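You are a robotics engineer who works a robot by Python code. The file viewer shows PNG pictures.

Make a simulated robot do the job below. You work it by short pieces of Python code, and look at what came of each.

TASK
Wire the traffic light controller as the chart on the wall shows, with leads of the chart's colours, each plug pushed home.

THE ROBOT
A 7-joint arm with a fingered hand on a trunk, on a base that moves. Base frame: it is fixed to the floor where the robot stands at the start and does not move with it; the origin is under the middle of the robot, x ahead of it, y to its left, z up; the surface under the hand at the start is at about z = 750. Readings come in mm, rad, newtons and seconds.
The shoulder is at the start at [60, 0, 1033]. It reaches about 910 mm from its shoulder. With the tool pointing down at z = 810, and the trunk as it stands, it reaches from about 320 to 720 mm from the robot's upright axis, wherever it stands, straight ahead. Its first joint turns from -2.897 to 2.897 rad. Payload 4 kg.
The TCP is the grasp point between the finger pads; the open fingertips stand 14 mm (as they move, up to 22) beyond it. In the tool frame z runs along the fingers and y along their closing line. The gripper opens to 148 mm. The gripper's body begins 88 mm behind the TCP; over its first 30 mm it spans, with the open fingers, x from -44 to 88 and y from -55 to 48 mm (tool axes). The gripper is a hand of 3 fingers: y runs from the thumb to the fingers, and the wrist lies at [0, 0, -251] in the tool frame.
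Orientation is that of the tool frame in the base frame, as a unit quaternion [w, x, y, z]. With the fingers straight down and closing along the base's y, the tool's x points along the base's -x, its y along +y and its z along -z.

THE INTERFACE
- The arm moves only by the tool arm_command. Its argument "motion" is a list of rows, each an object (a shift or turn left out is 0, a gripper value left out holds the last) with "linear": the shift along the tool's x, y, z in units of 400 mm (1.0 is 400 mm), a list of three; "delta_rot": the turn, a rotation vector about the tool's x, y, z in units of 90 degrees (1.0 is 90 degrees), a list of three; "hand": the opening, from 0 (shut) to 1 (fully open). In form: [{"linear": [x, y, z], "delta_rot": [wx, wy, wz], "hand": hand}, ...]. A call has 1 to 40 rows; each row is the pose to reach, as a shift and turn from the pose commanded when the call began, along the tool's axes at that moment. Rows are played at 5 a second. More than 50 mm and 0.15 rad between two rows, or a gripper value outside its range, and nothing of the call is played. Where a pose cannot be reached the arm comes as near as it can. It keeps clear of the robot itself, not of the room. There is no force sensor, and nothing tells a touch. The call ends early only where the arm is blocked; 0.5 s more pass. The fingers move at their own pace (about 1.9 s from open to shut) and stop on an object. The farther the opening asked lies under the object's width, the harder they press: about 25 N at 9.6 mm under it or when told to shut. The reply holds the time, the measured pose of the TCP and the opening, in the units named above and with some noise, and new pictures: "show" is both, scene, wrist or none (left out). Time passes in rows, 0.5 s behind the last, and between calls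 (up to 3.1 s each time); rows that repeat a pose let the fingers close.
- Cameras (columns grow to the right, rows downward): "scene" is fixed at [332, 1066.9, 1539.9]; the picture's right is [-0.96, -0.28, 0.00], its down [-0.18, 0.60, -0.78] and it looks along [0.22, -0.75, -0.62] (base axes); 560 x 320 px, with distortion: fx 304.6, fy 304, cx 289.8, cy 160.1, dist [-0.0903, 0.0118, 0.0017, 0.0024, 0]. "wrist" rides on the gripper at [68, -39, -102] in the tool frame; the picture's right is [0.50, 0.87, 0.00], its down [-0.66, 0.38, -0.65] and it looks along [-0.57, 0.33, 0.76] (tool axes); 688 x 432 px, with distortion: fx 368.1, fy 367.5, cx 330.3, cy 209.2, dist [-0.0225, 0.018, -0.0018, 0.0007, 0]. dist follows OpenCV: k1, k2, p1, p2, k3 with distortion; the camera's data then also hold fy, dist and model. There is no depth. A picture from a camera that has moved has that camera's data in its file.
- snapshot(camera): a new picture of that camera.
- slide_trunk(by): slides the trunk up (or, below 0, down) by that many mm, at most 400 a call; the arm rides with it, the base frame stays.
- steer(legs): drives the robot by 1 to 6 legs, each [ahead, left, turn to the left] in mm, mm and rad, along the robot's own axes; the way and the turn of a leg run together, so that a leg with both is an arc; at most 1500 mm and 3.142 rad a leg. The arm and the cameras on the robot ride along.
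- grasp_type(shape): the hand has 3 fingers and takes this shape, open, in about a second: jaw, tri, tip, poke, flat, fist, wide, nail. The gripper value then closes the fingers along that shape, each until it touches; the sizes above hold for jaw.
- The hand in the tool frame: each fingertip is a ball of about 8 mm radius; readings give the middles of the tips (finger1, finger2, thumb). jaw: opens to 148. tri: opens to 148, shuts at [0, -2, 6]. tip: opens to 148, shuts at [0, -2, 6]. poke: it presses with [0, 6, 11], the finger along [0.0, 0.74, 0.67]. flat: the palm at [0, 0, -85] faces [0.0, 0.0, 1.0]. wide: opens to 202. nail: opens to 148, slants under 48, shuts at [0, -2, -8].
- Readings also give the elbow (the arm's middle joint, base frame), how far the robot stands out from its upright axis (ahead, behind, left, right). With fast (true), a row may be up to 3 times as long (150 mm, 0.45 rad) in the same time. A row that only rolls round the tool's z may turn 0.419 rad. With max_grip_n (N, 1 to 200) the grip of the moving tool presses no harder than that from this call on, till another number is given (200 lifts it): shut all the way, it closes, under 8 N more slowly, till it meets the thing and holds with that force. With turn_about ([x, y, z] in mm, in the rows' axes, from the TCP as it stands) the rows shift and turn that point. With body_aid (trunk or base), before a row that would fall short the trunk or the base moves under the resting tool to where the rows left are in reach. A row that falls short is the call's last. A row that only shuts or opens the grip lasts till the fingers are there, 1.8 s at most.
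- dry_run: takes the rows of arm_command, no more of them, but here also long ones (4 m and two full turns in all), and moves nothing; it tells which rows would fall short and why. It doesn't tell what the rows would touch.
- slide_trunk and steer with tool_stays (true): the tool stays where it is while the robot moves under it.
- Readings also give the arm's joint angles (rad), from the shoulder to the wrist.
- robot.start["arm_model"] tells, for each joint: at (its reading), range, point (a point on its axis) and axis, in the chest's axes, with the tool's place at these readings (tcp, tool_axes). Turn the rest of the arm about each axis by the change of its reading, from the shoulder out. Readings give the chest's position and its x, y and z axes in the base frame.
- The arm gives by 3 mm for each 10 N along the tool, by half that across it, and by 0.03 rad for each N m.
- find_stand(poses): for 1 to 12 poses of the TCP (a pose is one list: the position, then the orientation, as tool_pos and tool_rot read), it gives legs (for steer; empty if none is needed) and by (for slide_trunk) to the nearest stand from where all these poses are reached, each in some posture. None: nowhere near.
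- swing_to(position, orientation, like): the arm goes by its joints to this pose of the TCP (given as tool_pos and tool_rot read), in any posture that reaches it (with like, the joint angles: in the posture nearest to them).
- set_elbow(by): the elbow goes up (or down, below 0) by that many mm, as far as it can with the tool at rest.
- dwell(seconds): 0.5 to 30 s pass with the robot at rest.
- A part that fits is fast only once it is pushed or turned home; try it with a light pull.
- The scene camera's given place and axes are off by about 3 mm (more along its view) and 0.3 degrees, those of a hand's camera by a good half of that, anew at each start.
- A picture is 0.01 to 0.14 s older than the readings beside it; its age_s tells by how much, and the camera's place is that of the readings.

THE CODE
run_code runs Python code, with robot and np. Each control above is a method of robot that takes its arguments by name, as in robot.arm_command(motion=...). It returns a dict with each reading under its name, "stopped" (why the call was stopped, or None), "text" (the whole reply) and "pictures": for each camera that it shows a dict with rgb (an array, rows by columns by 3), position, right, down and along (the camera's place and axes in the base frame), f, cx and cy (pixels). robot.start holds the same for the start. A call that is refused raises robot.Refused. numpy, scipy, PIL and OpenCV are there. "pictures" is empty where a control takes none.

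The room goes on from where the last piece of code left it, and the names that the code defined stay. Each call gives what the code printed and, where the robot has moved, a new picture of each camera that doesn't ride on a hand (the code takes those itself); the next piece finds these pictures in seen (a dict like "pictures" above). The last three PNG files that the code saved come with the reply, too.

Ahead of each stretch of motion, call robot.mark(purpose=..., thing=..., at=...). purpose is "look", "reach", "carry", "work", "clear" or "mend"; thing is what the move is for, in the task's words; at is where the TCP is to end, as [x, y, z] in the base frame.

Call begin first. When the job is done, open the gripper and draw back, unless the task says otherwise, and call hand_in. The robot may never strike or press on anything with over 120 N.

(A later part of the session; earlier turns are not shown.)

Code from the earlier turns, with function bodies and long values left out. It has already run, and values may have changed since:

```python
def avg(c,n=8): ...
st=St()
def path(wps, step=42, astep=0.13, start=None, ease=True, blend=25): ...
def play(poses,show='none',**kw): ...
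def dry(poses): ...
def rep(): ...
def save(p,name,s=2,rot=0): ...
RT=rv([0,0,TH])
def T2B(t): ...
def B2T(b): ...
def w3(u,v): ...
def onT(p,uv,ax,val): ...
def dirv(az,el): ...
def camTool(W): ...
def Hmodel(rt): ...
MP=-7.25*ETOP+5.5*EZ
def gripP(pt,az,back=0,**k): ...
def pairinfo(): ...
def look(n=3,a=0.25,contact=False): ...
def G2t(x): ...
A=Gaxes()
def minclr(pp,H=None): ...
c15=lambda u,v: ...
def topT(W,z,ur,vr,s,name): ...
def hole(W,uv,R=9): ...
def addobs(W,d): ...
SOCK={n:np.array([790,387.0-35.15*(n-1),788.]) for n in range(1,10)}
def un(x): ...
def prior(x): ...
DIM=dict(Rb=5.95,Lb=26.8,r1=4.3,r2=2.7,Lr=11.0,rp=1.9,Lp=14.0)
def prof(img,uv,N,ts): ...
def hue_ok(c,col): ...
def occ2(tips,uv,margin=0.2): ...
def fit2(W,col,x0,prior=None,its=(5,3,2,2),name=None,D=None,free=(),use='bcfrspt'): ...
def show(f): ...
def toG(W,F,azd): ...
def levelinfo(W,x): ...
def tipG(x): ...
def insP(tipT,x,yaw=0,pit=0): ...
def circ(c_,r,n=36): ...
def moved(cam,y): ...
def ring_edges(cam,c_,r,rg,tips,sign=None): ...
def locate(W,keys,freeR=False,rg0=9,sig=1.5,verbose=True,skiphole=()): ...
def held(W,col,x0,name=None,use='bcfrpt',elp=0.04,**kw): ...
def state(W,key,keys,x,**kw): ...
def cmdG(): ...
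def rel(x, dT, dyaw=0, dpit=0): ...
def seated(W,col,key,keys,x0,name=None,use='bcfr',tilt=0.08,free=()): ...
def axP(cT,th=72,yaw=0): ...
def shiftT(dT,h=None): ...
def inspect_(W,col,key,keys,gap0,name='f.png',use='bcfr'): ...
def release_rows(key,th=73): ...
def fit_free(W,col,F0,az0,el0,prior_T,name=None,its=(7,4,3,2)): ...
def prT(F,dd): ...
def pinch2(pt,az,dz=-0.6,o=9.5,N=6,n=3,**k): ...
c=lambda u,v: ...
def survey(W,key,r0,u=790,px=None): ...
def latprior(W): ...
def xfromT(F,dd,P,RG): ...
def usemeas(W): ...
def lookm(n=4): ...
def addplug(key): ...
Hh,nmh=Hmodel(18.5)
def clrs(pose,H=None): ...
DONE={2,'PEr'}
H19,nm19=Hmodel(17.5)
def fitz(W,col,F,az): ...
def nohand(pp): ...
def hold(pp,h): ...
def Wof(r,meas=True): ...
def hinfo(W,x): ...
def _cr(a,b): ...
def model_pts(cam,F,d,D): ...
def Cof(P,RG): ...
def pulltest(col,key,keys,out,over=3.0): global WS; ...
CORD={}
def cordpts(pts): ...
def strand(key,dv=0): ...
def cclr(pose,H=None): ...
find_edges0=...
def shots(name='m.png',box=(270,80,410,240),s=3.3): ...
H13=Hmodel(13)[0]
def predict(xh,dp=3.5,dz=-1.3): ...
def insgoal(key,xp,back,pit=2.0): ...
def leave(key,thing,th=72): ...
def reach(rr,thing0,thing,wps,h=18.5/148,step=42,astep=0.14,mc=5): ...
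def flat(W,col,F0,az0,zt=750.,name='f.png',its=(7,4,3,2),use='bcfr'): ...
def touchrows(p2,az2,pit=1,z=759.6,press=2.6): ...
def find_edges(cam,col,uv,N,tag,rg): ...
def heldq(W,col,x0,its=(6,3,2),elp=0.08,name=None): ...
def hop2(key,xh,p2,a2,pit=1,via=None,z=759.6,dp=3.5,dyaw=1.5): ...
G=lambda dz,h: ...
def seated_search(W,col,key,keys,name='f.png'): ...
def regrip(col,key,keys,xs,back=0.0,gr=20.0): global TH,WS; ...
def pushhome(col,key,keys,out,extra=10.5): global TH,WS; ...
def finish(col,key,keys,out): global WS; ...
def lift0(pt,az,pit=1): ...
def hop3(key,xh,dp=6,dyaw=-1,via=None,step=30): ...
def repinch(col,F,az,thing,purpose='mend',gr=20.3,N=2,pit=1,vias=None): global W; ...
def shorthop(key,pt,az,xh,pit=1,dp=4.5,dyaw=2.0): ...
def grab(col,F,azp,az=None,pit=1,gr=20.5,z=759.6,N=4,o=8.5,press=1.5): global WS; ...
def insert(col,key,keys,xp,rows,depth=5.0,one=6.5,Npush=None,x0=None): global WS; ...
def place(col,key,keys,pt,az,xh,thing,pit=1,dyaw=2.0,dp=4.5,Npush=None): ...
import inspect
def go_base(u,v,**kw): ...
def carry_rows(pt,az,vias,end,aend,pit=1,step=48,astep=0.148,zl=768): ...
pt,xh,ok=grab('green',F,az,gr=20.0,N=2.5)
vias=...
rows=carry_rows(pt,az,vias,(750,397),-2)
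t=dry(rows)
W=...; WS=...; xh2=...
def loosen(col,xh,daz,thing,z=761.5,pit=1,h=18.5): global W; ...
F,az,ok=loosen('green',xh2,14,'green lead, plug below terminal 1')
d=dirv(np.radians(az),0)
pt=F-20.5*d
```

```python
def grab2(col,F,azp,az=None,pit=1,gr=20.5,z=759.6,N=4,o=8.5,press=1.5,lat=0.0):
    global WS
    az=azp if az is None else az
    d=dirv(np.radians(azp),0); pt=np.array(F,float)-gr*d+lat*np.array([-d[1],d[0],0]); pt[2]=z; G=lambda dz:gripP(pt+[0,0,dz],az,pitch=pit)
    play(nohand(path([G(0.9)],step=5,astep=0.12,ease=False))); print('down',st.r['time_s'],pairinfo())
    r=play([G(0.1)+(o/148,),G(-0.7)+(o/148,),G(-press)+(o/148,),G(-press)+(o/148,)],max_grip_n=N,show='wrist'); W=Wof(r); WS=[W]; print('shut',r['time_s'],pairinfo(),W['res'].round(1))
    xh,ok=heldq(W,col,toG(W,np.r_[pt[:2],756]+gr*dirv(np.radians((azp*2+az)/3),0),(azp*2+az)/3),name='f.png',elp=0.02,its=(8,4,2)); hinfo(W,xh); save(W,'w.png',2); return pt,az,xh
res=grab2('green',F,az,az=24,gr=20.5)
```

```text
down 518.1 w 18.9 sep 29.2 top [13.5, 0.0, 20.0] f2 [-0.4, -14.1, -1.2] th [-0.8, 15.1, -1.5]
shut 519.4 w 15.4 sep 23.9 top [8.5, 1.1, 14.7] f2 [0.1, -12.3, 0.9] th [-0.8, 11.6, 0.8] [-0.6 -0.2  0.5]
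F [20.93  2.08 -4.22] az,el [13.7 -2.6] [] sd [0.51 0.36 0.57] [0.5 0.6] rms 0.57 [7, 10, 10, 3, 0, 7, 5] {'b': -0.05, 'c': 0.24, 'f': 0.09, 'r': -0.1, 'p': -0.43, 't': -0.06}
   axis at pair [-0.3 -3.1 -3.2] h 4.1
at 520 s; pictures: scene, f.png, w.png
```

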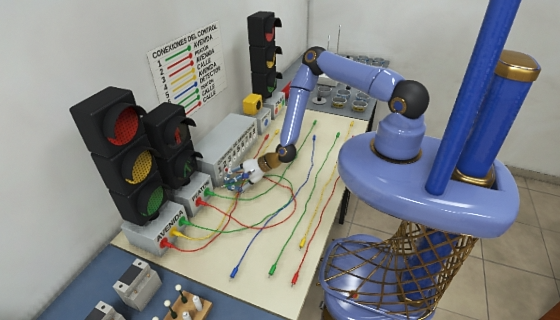

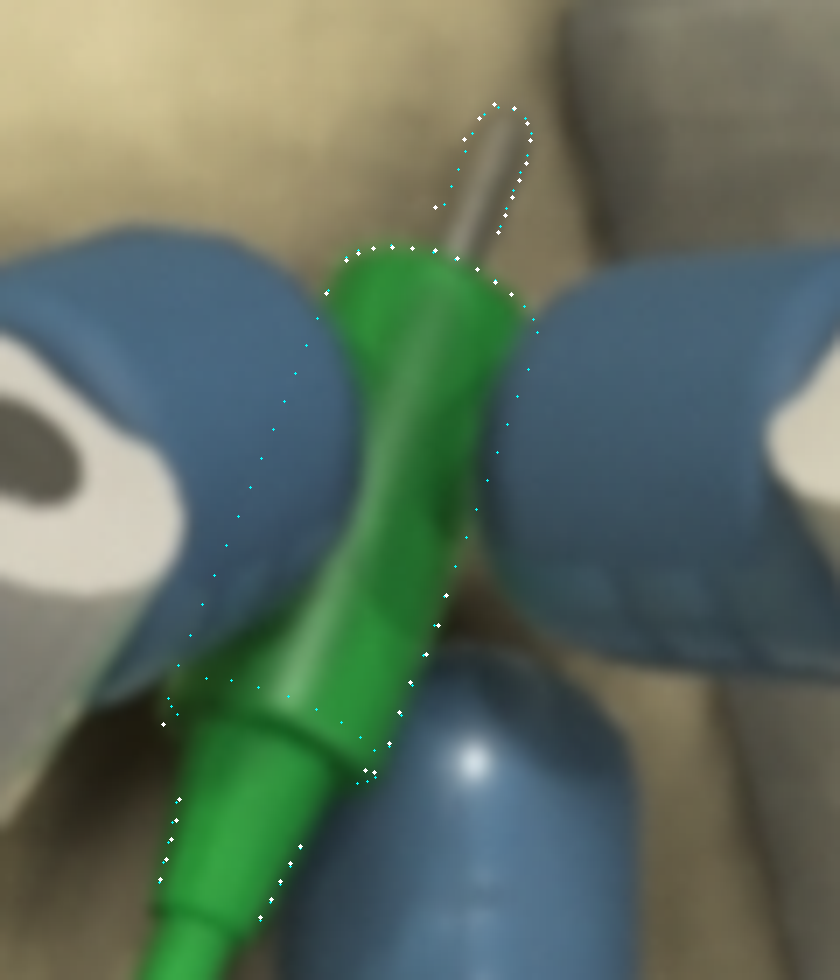

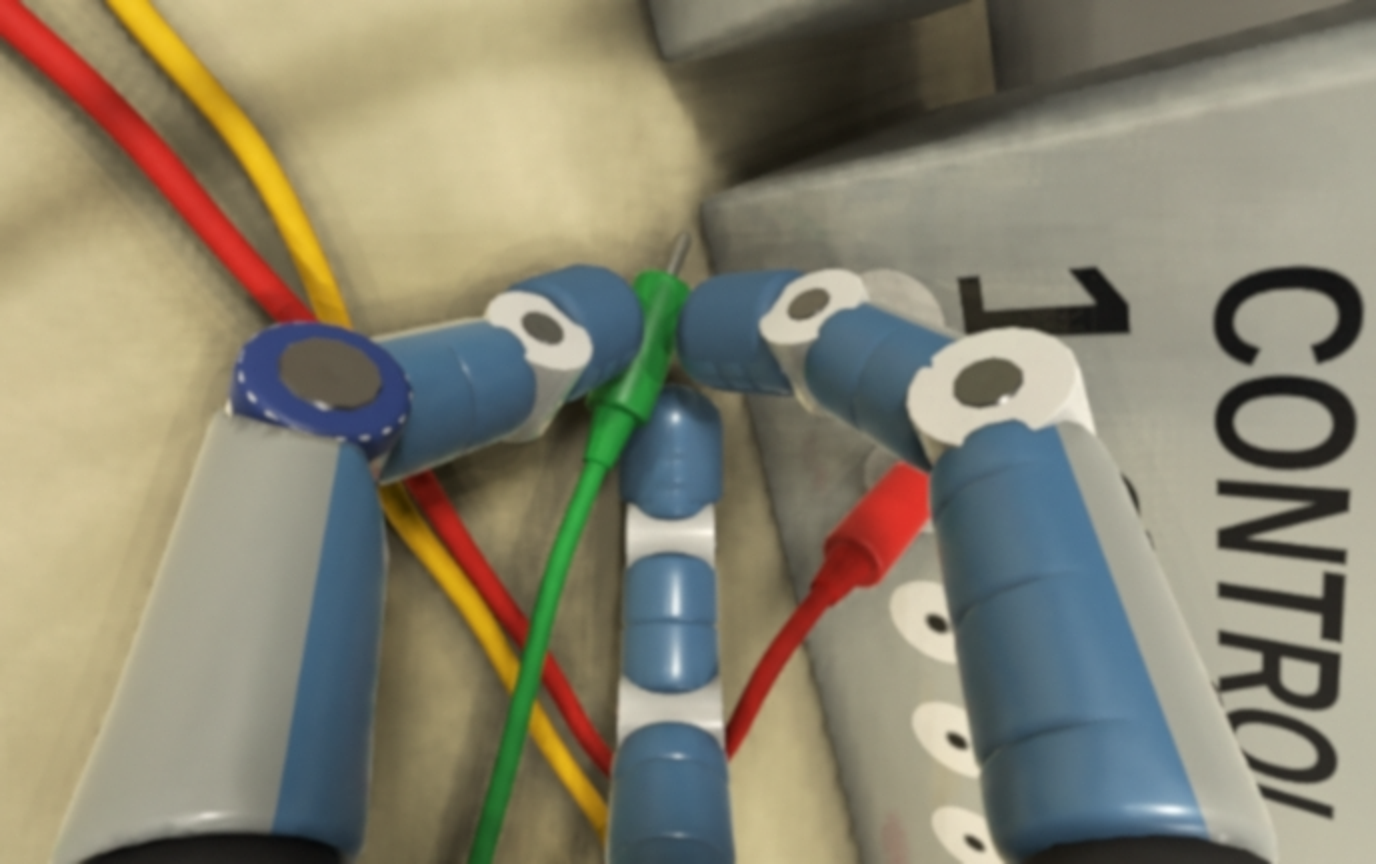

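```python
W=look(2,a=0); usemeas(W); print(pairinfo(),W['res'].round(1))
def heldT(W,col,x0,name='f.png',its=(4,3,2)):
    p,R=W['tcp']; RG=RT.T@R@A; P=B2T(p+R@MP); lp_=latprior(W)
    f=fit2(W,col,np.array(x0,float),prior=lambda y:[lp_(y)[0]*0.5,((P+RG@y[:3])[2]-756)/0.5,(RG@dirv(y[3],y[4]))[2]/0.02],use='bcfrpt',name=name,its=its); show(f); hinfo(W,f['x'][:5]); return f['x'][:5]
xh=heldT(W,'green',res[2]); pt,az,_=res
rows,xp,goal=shorthop(1,pt,az,xh,1,dyaw=0.5,dp=7); print([cclr(q,H13) for q in rows])
```

```text
w 15.4 sep 23.9 top [8.5, 1.1, 14.7] f2 [0.1, -12.3, 0.9] th [-0.8, 11.6, 0.8] [-0.6 -0.2  0.4]
F [20.64  2.34 -3.86] az,el [14.1 -2.4] [] sd [0.43 0.31 0.48] [0.4 0.5] rms 0.62 [7, 10, 10, 3, 0, 10, 5] {'b': -0.05, 'c': 0.31, 'f': 0.08, 'r': -0.51, 'p': -0.73, 't': 0.03}
   axis at pair [-0.3 -2.9 -3. ] h 3.8
8 clr 6.9 max tip u 782.8 every row is in reach

[{2: (-5.0, 'f2')}, {2: (-6.4, 'f2')}, {2: (-9.5, 'f2')}, {2: (-1.5, 'f2')}, {2: (6.0, 'f2')}, {2: (11.5, 'f2')}, {}, {}]
at 520 s; pictures: scene, f.png
```

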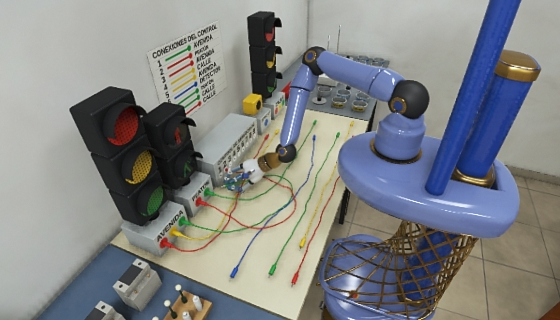

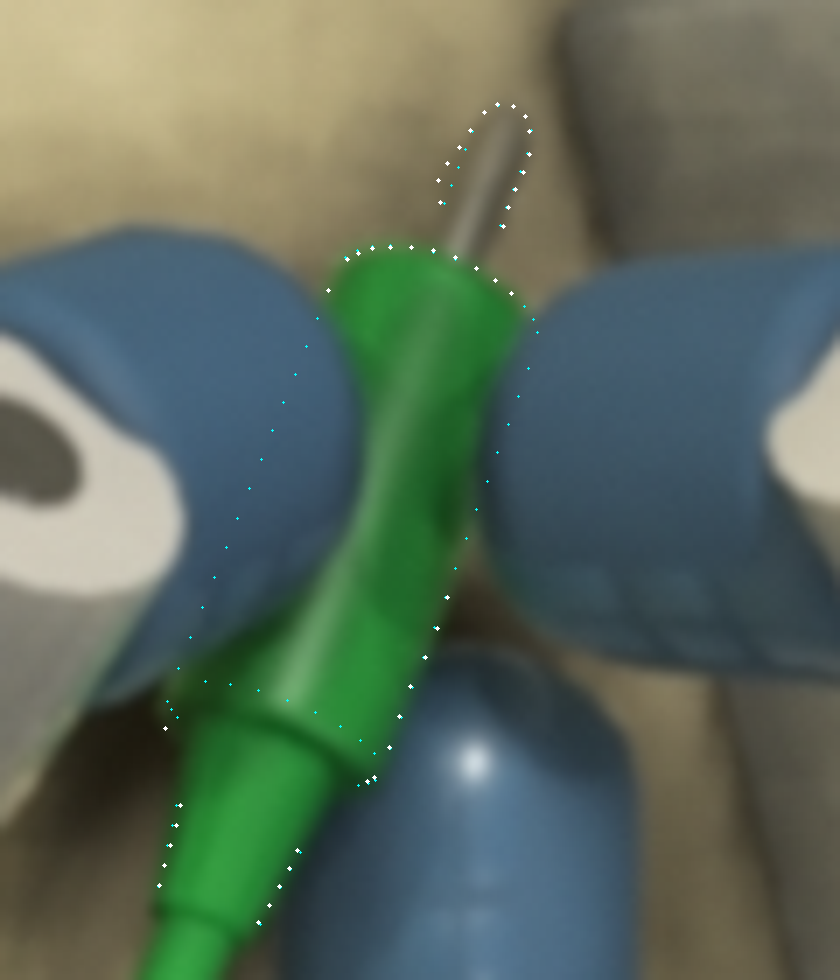

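```python
out=place('green',1,[1],pt,az,xh,'green lead, plug to terminal 1',pit=1,dyaw=0.5,dp=7)
```

```text
8 clr 6.9 max tip u 782.8 every row is in reach

521.5 w 14.5 sep 23.9 top [8.5, 1.1, 14.7] f2 [0.1, -12.3, 0.9] th [-0.8, 11.6, 0.8]
F [20.99  2.68 -2.18] az,el [15.8  3.7] [] sd [0.32 0.25 0.37] [0.6 0.7] rms 0.42 [8, 10, 9, 3, 0, 4, 2] {'b': 0.05, 'c': 0.17, 'f': 0.19, 'r': 0.09, 'p': 0.7, 't': -0.41}
   axis at pair [-0.3 -3.3 -3.6] h 4.5
holes [1] rings {1: 36} shift [ 0.01 -0.13 -1.04] rot [ 0.6 -0.3  1.3] [] rms 0.48
tip rel socket [-6.25  0.79 -0.96] plug yaw,pitch [1.3 0.2]
drift [0.1 0.7]
523.7 w 14.8 sep 23.9 top [8.5, 1.1, 14.7] f2 [0.1, -12.3, 0.9] th [-0.8, 11.6, 0.8]
start 23.9 (10, 10, 6)
holes [] rings {1: 21} shift [ 1.01  0.06 -1.73] rot [ 1.1 -1.3  2.1] [] rms 0.4
F [19.9   2.73 -0.93] az,el [14.3  5.6] [] sd [0.26 0.13 0.18] [0.8 1. ] rms 0.21 [8, 10, 8, 3, 0, 0, 0] {'b': 0.13, 'c': 0.13, 'f': 0.02, 'r': -0.19}
GAP 10.54 yaw,pitch [-0.1  2. ] pair mid - axis [-0.   2.1  3.8] pair rel socket [-30.7   2.    2.7]
lag [-0.43  0.12 -1.57]
at 524 s; pictures: scene, m.png, w.png, f.png
```

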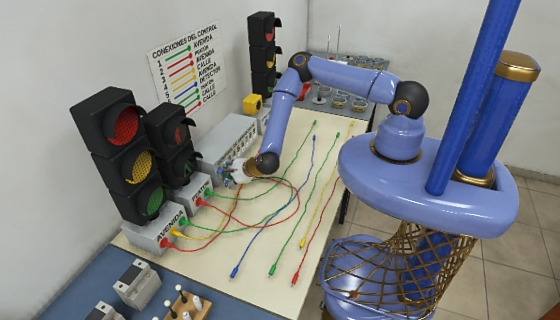

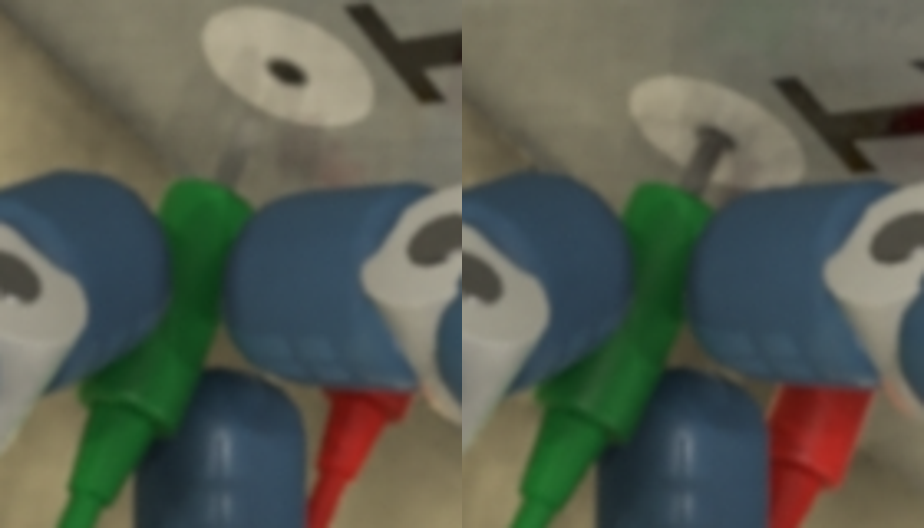

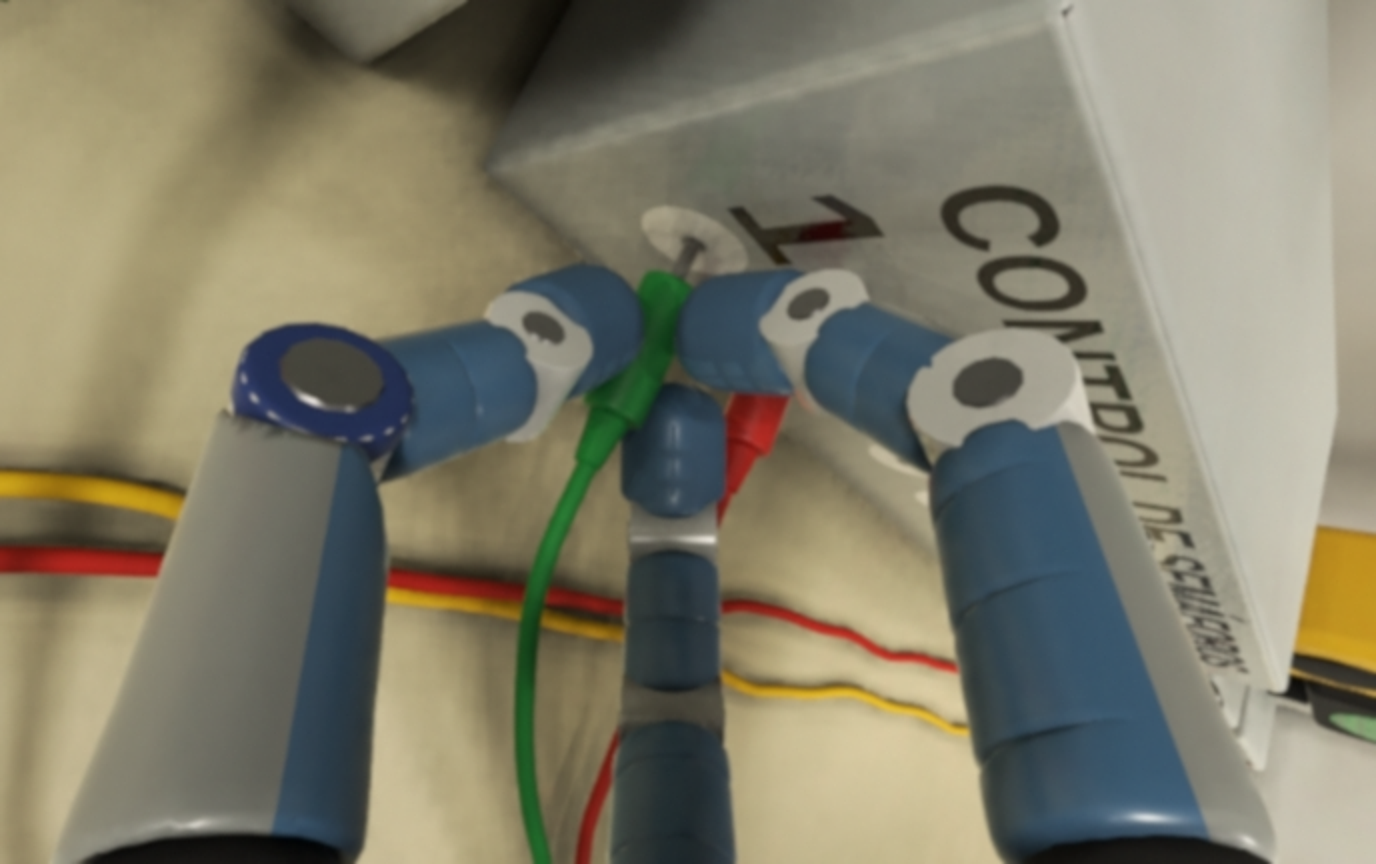

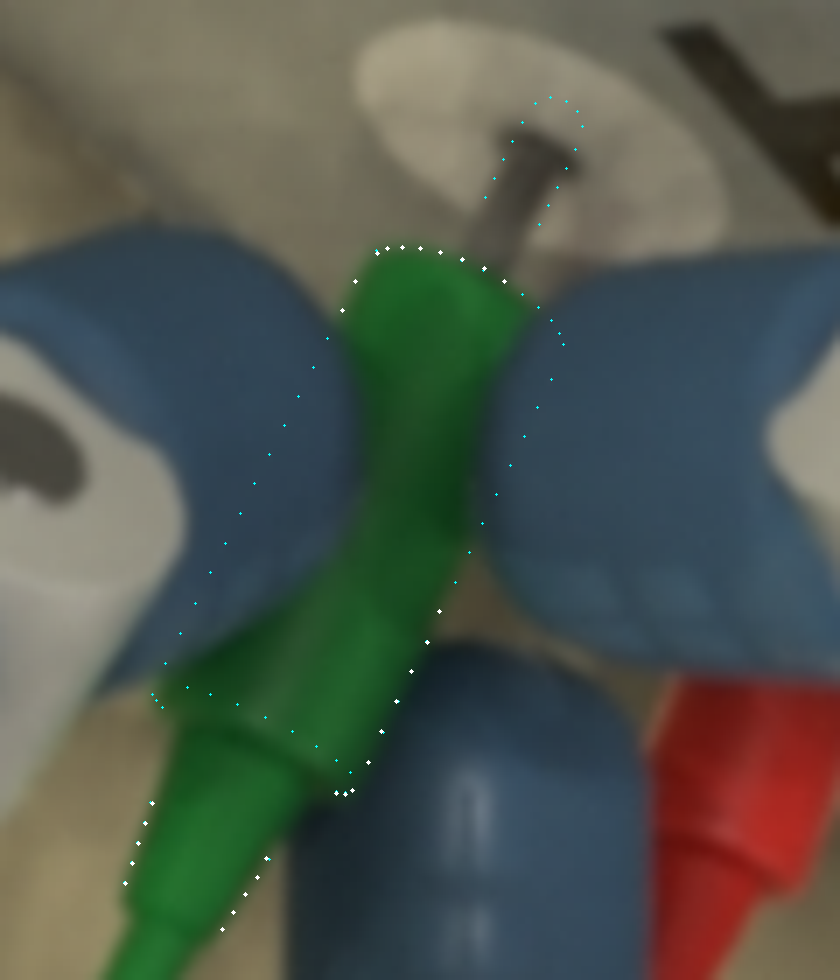

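```python
YB=0
src=inspect.getsource(regrip).replace("q=axP(ax-off,TH,yaw*0.6)","q=axP(ax-off,TH,yaw*0.6+YB)"); SRC={'regrip':src}; exec(src)
src=inspect.getsource(pushhome).replace("y0*(1-f))","y0*(1-f)+YB*f)"); SRC['pushhome']=src; exec(src)
YB=-5
for g in (31,20):
    q=axP(SOCK[1]-[g,0,1.5],73,YB); print(' ax',g,cclr(q,H19),clrs(q,H19),clrs(q,H13))
robot.mark(purpose='work',thing='green plug in terminal 1: push home',at=T2B(SOCK[1]-[20,0,0]).round(0).tolist())
out=regrip('green',1,[1],out[0]); shots(); save(WS[-1],'w.png',2)
```

```text
ax 31 {2: (-3.4, 'f2'), 'PEg': (10.1, 'th')} {'plug2': (3.6, 'f2')} {'plug2': (5.8, 'f2')}
 ax 20 {2: (-6.9, 'f2')} {'ctl': (6.4, 'f1'), 'plug2': (-0.8, 'f2')} {'ctl': (7.7, 'f1'), 'plug2': (0.9, 'f2')}
524.9 w 22.1 sep 32.4 top [14.4, -0.6, 20.1] f2 [-0.1, -16.7, -1.7] th [-0.4, 15.7, -1.5]
holes [] rings {1: 21} shift [ 0.4   0.33 -1.23] rot [ 1.3 -0.2  0.5] [] rms 0.35
F [18.75  2.49 -1.79] az,el [15.7  7.1] [] sd [0.2  0.11 0.15] [0.7 0.8] rms 0.32 [20, 10, 13, 6, 0, 0, 0] {'b': 0.22, 'c': 0.26, 'f': 0.0, 'r': -0.4}
GAP 11.03 yaw,pitch [1.1 3.6] pair mid - axis [0.  2.4 2.6] pair rel socket [-30.1   1.6   0.6]
off [ 0.3  -0.13 -1.17]
527.5 w 9.5 sep 20.3 top [10.6, 0.6, 16.6] f2 [0.2, -10.6, 1.8] th [0.7, 9.7, 2.4]
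holes [] rings {1: 15} shift [ 0.04  0.44 -2.26] rot [1.4 2.3 1.2] [] rms 0.33
F [22.74  1.56  2.27] az,el [  5.  -14.9] [] sd [0.53 0.25 0.44] [1.3 1.2] rms 0.21 [7, 10, 9, 4, 0, 0, 0] {'b': -0.04, 'c': 0.11, 'f': -0.03, 'r': -0.22}
GAP 12.03 yaw,pitch [0.5 4.6] pair mid - axis [-0.  -0.1 -6.1] pair rel socket [-33.   -0.6  -8.5]
C rel socket [-30.47  -0.33  -3.74] lag [ 0.71  0.24 -1.29]
at 528 s; pictures: scene, f.png, m.png, w.png
```

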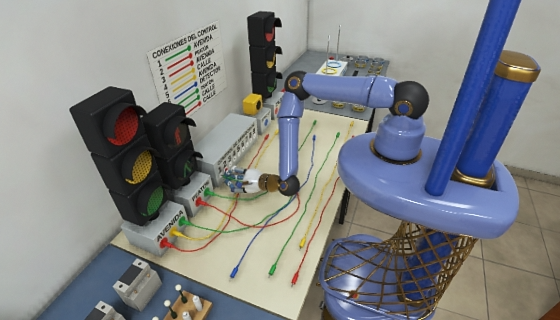

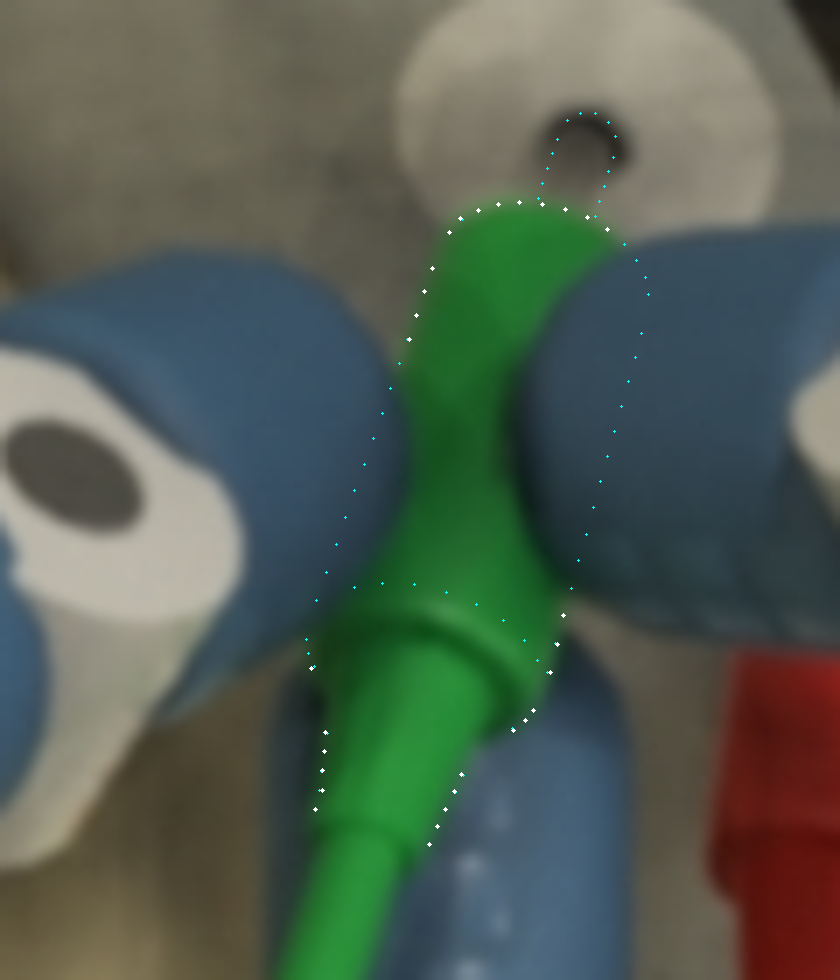

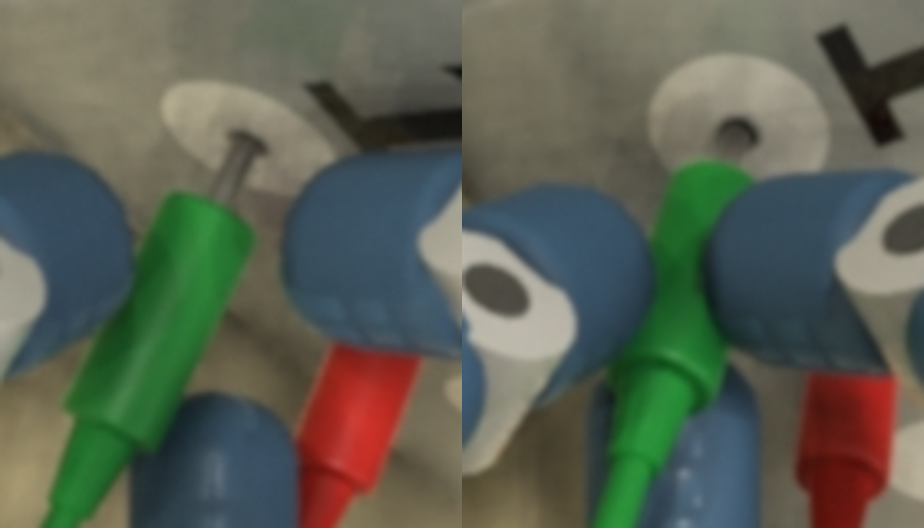

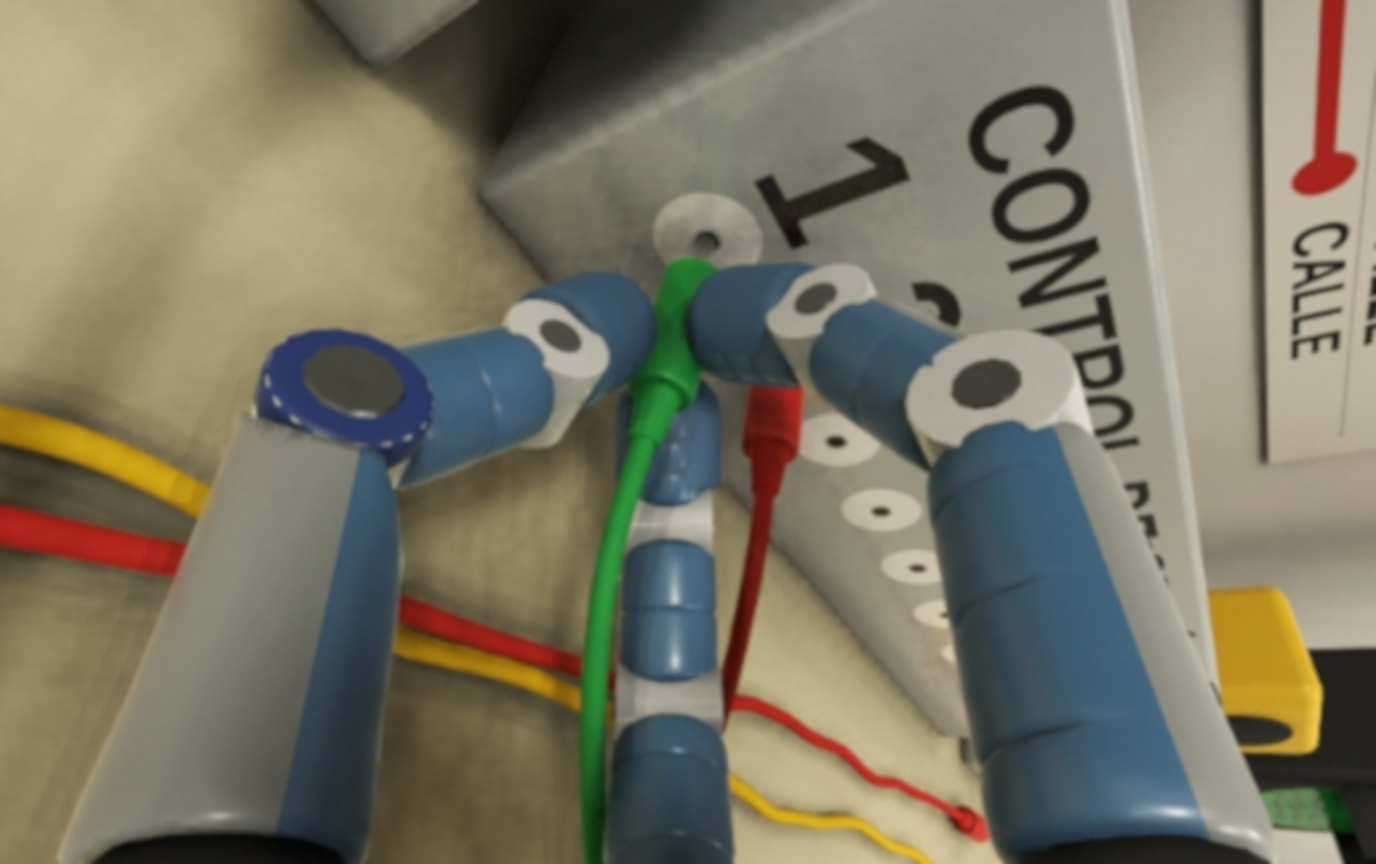

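```python
out=(out[0],min(out[1],11.2))+tuple(out[2:]); out=finish('green',1,[1],out)
```

```text
529.1 w 9.4 sep 17.7 top [10.2, -0.6, 15.8] f2 [0.5, -9.0, 1.0] th [0.5, 8.7, 1.7]
holes [] rings {} shift [0. 0. 0.] rot [0. 0. 0.] [] rms nan
holes [] rings {} shift [0. 0. 0.] rot [0. 0. 0.] [] rms nan
F [21.04  0.52  1.77] az,el [  4.2 -16.8] [] sd [0.38 0.22 0.37] [0.9 0.8] rms 0.26 [6, 10, 9, 5, 0, 0, 0] {'b': -0.07, 'c': 0.0, 'f': -0.01, 'r': -0.03}
GAP 1.66 yaw,pitch [-1.   0.1] pair mid - axis [-0.   0.8 -6.6] pair rel socket [-21.2   0.9  -4.1]
C rel socket [-18.65   0.79   1.25] lag [-9.18  1.07  1.16]
t 529.1 pos [794.9, 321.4, 791.3] err [-10.1   1.8   1.5] rerr [0.001 0.001 0.002] w 9.4 tips [[9.7, 6.3, 5.1], [-9.8, 4.7, 5.3], [-0.5, -10.3, 5.0]] q [0.152, 1.524, 0.62, 1.869, 0.145, -1.546, 0.438] base [171.7, 236.1, -0.092]
at 529 s; pictures: scene, f.png, m.png
```

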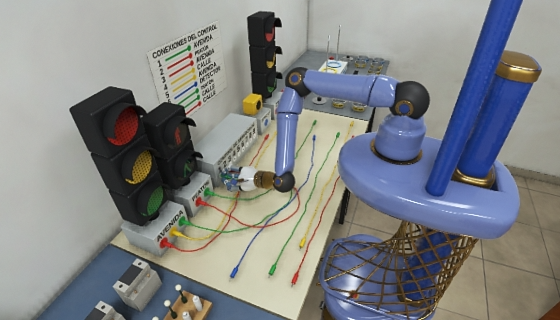

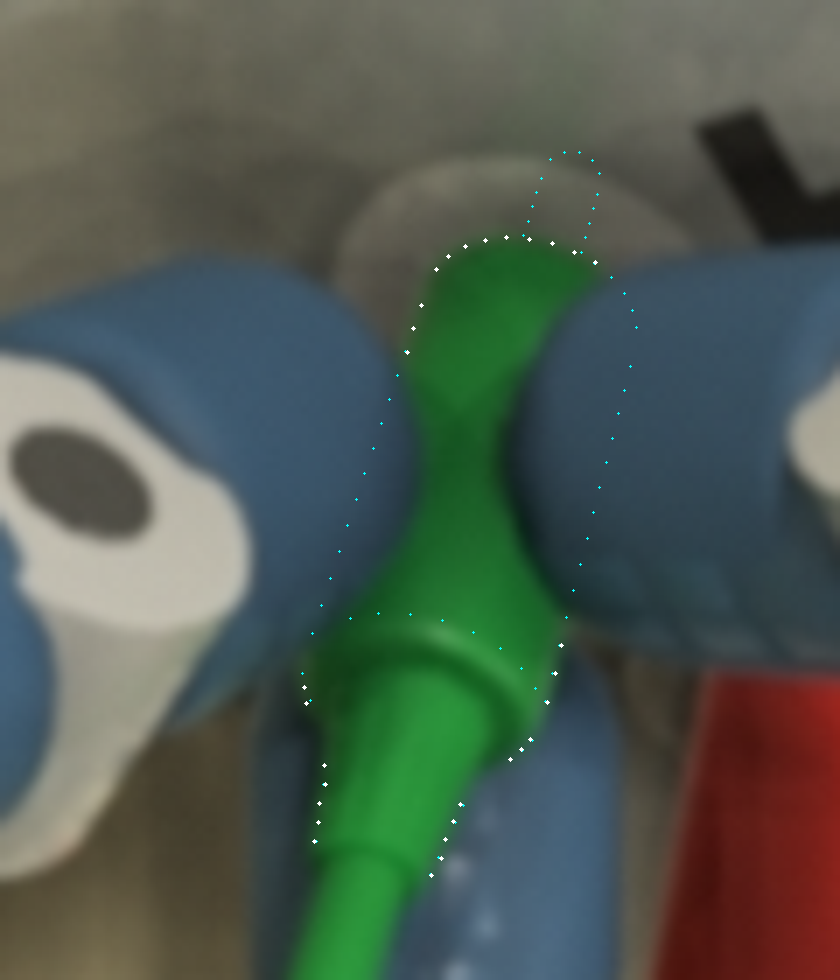

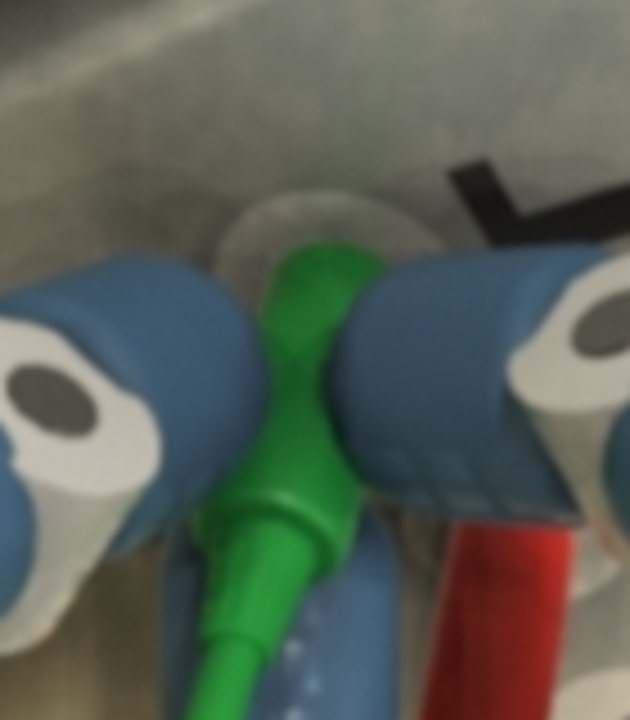

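```python
W=WS[0]; save(W,'w.png',2); out=inspect_(W,'green',1,[1,3,4,5],0.5)
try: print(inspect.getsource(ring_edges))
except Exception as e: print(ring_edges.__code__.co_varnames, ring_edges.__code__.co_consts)
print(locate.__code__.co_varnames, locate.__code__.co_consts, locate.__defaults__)
```

```text
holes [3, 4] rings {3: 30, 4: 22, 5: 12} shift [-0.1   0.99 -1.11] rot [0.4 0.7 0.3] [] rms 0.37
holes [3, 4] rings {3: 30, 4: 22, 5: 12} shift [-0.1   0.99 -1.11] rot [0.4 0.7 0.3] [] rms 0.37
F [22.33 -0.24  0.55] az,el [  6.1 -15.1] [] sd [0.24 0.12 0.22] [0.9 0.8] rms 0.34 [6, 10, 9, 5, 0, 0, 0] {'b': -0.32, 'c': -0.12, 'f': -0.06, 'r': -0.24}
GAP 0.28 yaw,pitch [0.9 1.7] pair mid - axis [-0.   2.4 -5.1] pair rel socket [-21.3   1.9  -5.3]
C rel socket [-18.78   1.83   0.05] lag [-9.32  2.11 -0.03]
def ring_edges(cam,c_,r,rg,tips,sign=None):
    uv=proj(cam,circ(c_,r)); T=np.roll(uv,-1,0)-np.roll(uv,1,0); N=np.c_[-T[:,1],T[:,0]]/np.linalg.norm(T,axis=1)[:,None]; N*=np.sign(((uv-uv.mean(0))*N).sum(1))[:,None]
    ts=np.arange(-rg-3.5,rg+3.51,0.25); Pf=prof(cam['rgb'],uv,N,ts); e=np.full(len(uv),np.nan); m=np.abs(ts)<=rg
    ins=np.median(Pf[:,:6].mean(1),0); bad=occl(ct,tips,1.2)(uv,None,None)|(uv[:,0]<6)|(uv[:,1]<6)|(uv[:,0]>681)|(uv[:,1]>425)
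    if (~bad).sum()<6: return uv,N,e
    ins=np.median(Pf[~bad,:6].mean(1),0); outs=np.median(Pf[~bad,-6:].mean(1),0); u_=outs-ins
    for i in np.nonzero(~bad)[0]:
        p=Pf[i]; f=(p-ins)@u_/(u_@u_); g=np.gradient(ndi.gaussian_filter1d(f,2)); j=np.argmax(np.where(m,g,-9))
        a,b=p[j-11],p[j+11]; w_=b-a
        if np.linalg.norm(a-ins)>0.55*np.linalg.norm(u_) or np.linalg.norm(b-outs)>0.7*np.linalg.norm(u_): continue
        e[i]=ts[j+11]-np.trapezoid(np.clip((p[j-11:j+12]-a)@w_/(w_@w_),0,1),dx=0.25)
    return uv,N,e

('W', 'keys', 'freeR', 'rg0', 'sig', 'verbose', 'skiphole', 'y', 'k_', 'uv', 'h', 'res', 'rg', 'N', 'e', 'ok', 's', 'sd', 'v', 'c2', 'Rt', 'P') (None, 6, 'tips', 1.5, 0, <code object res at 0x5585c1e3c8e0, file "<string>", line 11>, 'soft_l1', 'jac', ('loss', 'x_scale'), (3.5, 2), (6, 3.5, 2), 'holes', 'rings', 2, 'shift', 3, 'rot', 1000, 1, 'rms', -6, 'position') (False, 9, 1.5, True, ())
at 529 s; pictures: w.png, f.png
```

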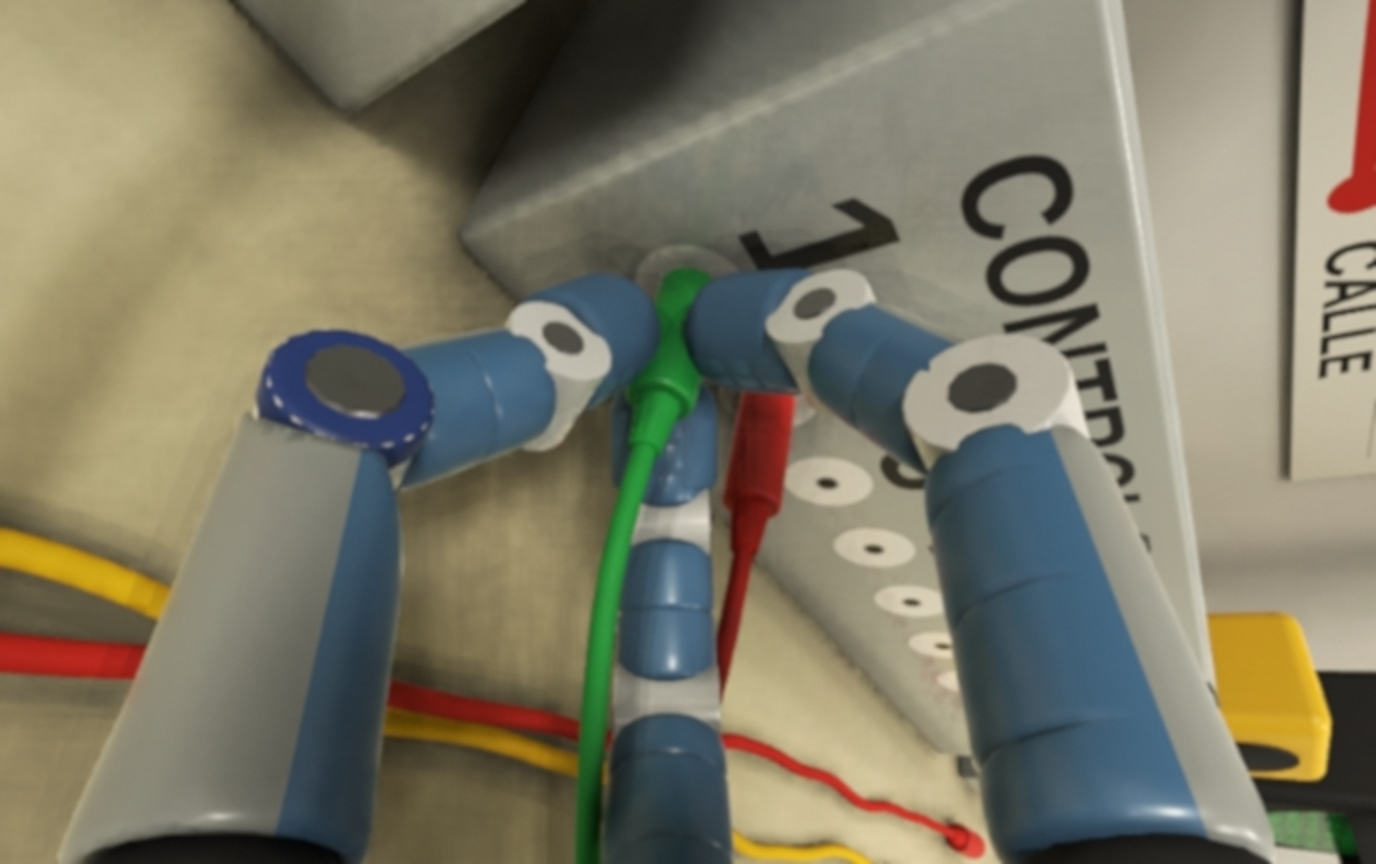

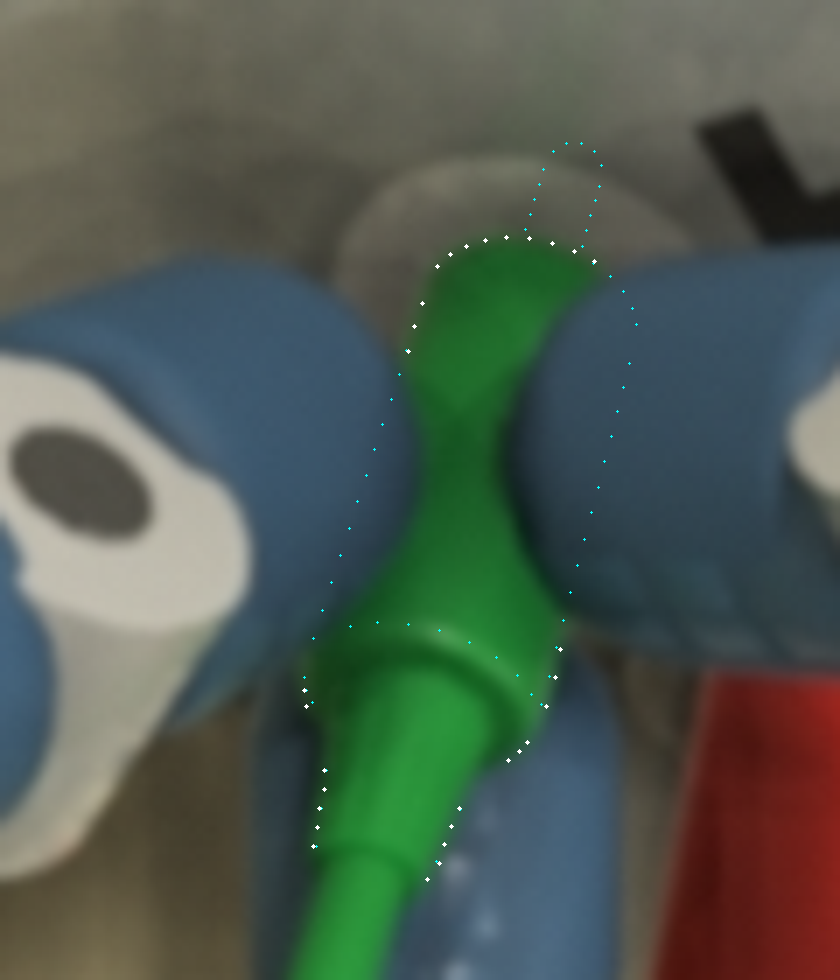

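```python
out=pulltest('green',1,[1,3,4,5],out); shots(s=4.5); rep()
```

```text
530.0 w 9.0 sep 17.9 top [9.8, -0.8, 15.8] f2 [0.2, -9.0, 1.9] th [0.4, 8.9, 1.6]
holes [3, 4] rings {3: 23, 4: 22, 5: 12} shift [-0.08  1.22 -0.97] rot [1.2 0.6 0.7] [] rms 0.36
holes [3, 4] rings {3: 23, 4: 22, 5: 12} shift [-0.08  1.22 -0.97] rot [1.2 0.6 0.7] [] rms 0.36
F [23.6   1.13  0.25] az,el [  7.2 -15.7] [] sd [0.28 0.13 0.26] [0.9 0.9] rms 0.24 [5, 10, 10, 4, 0, 0, 0] {'b': -0.1, 'c': -0.02, 'f': -0.04, 'r': -0.24}
GAP 0.60 yaw,pitch [2.  1.2] pair mid - axis [ 0.   1.8 -5.1] pair rel socket [-23.4   0.7  -5. ]
C rel socket [-20.52   0.49   0.07] lag [ 1.28  1.38 -0.  ]
t 530.0 pos [793.8, 320.7, 790.7] err [1.1 0.6 0.9] rerr [ 0.001 -0.001  0.003] w 9.0 tips [[9.4, 6.3, 4.8], [-9.3, 5.0, 4.6], [-0.5, -10.6, 4.9]] q [0.154, 1.522, 0.616, 1.883, 0.14, -1.56, 0.445] base [172.2, 236.1, -0.092]
at 530 s; pictures: scene, f.png, m.png
```

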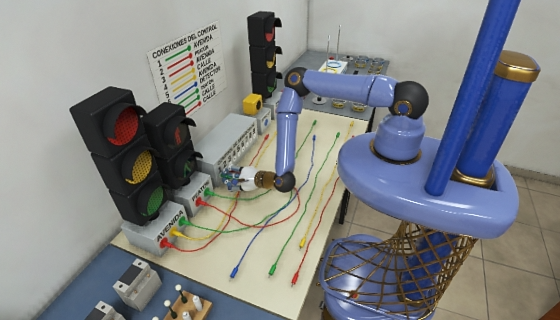

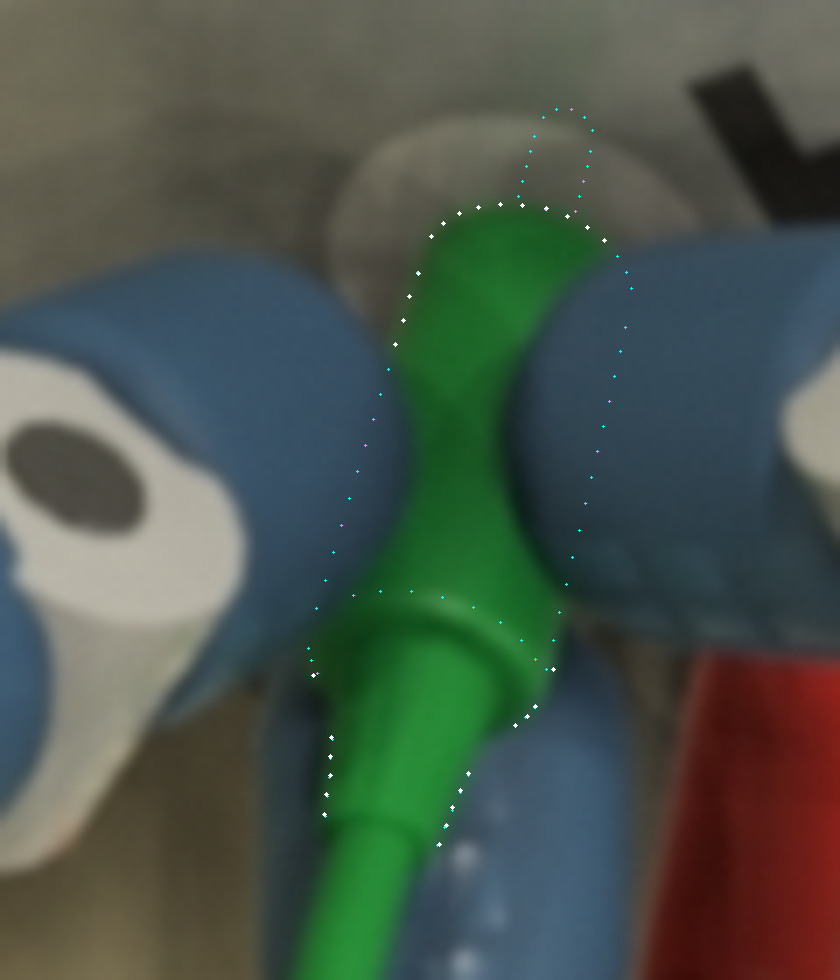

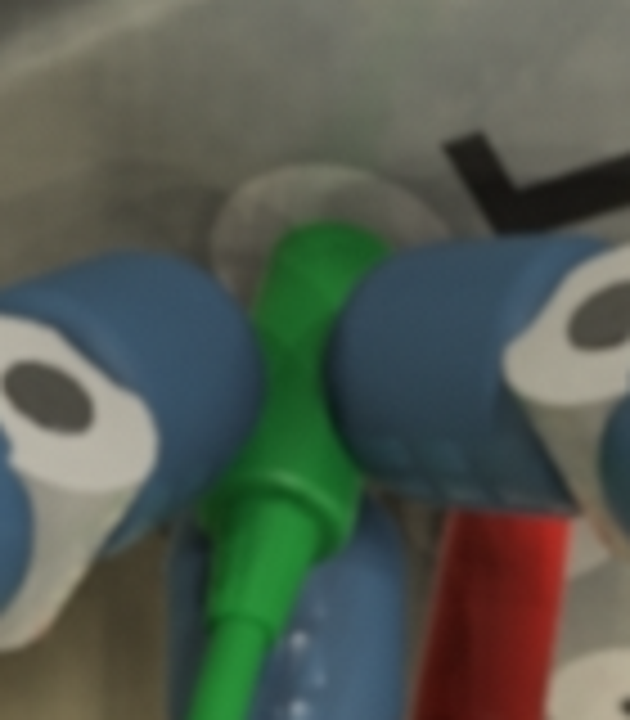

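```python
DONE.add(1); addplug(1); CORD[1]=strand(1,-25)
S=avg('scene',8); topT(S,754,(430,830),(-120,560),2.0,'t.png')
W=WS[0]
for nm_,pts,z in [('red',[(10,653),(140,660),(400,695),(570,725),(730,742),(790,765),(825,777),(865,803),(900,808),(945,830)],752),('redplug',[(958,838),(975,850)],756),('yellow',[(10,548),(160,600),(400,725),(570,765),(740,845),(790,857),(860,858)],752)]:
    print(nm_,onT(W,[w3(*p) for p in pts],2,z)[:,:2].round(0).tolist())
print(set(nmh)); 
for rt in (13,19,23,30):
    H=Hmodel(rt)[0]; print(rt,H[nmh=='th'].round(0).tolist())
print(H[nmh=='cam'].round(0).tolist())
```

```text
red [[695.0, 434.0], [699.0, 422.0], [708.0, 384.0], [717.0, 343.0], [733.0, 278.0], [738.0, 240.0], [741.0, 213.0], [743.0, 175.0], [750.0, 135.0], [756.0, 70.0]]
redplug [[755.0, 63.0], [756.0, 32.0]]
yellow [[704.0, 441.0], [706.0, 424.0], [704.0, 382.0], [710.0, 340.0], [711.0, 265.0], [714.0, 234.0], [724.0, 177.0]]
{np.str_('f1'), np.str_('th'), np.str_('palm'), np.str_('f2'), np.str_('wrist'), np.str_('cam')}
13 [[0.0, -35.0, -88.0, 12.0], [0.0, -37.0, -79.0, 12.0], [0.0, -38.0, -69.0, 12.0], [0.0, -40.0, -60.0, 12.0], [0.0, -42.0, -50.0, 12.0], [0.0, -44.0, -41.0, 12.0], [0.0, -44.0, -41.0, 12.0], [0.0, -40.0, -35.0, 11.0], [0.0, -37.0, -30.0, 10.0], [0.0, -34.0, -24.0, 10.0], [0.0, -30.0, -19.0, 9.0], [0.0, -27.0, -13.0, 8.0], [0.0, -27.0, -13.0, 8.0], [0.0, -24.0, -9.0, 8.0], [0.0, -22.0, -5.0, 8.0], [0.0, -19.0, -2.0, 8.0], [0.0, -16.0, 2.0, 8.0], [0.0, -13.0, 6.0, 8.0]]
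19 [[0.0, -35.0, -88.0, 12.0], [0.0, -38.0, -79.0, 12.0], [0.0, -40.0, -69.0, 12.0], [0.0, -43.0, -60.0, 12.0], [0.0, -45.0, -50.0, 12.0], [0.0, -48.0, -41.0, 12.0], [0.0, -48.0, -41.0, 12.0], [0.0, -45.0, -35.0, 11.0], [0.0, -41.0, -30.0, 10.0], [0.0, -38.0, -24.0, 10.0], [0.0, -35.0, -19.0, 9.0], [0.0, -32.0, -13.0, 8.0], [0.0, -32.0, -13.0, 8.0], [0.0, -29.0, -9.0, 8.0], [0.0, -27.0, -5.0, 8.0], [0.0, -24.0, -2.0, 8.0], [0.0, -22.0, 2.0, 8.0], [0.0, -19.0, 6.0, 8.0]]
23 [[0.0, -35.0, -88.0, 12.0], [0.0, -38.0, -79.0, 12.0], [0.0, -41.0, -69.0, 12.0], [0.0, -44.0, -60.0, 12.0], [0.0, -47.0, -50.0, 12.0], [0.0, -50.0, -41.0, 12.0], [0.0, -50.0, -41.0, 12.0], [0.0, -47.0, -35.0, 11.0], [0.0, -44.0, -30.0, 10.0], [0.0, -41.0, -24.0, 10.0], [0.0, -38.0, -19.0, 9.0], [0.0, -35.0, -13.0, 8.0], [0.0, -35.0, -13.0, 8.0], [0.0, -33.0, -9.0, 8.0], [0.0, -30.0, -5.0, 8.0], [0.0, -28.0, -2.0, 8.0], [0.0, -25.0, 2.0, 8.0], [0.0, -23.0, 6.0, 8.0]]
30 [[0.0, -35.0, -88.0, 12.0], [0.0, -39.0, -79.0, 12.0], [0.0, -43.0, -69.0, 12.0], [0.0, -47.0, -60.0, 12.0], [0.0, -51.0, -50.0, 12.0], [0.0, -55.0, -41.0, 12.0], [0.0, -55.0, -41.0, 12.0], [0.0, -52.0, -35.0, 11.0], [0.0, -49.0, -30.0, 10.0], [0.0, -47.0, -24.0, 10.0], [0.0, -44.0, -19.0, 9.0], [0.0, -41.0, -13.0, 8.0], [0.0, -41.0, -13.0, 8.0], [0.0, -39.0, -9.0, 8.0], [0.0, -36.0, -5.0, 8.0], [0.0, -34.0, -2.0, 8.0], [0.0, -32.0, 2.0, 8.0], [0.0, -30.0, 6.0, 8.0]]
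[[71.0, -41.0, -106.0, 18.0], [50.0, -29.0, -120.0, 12.0]]
at 530 s; pictures: t.png
```

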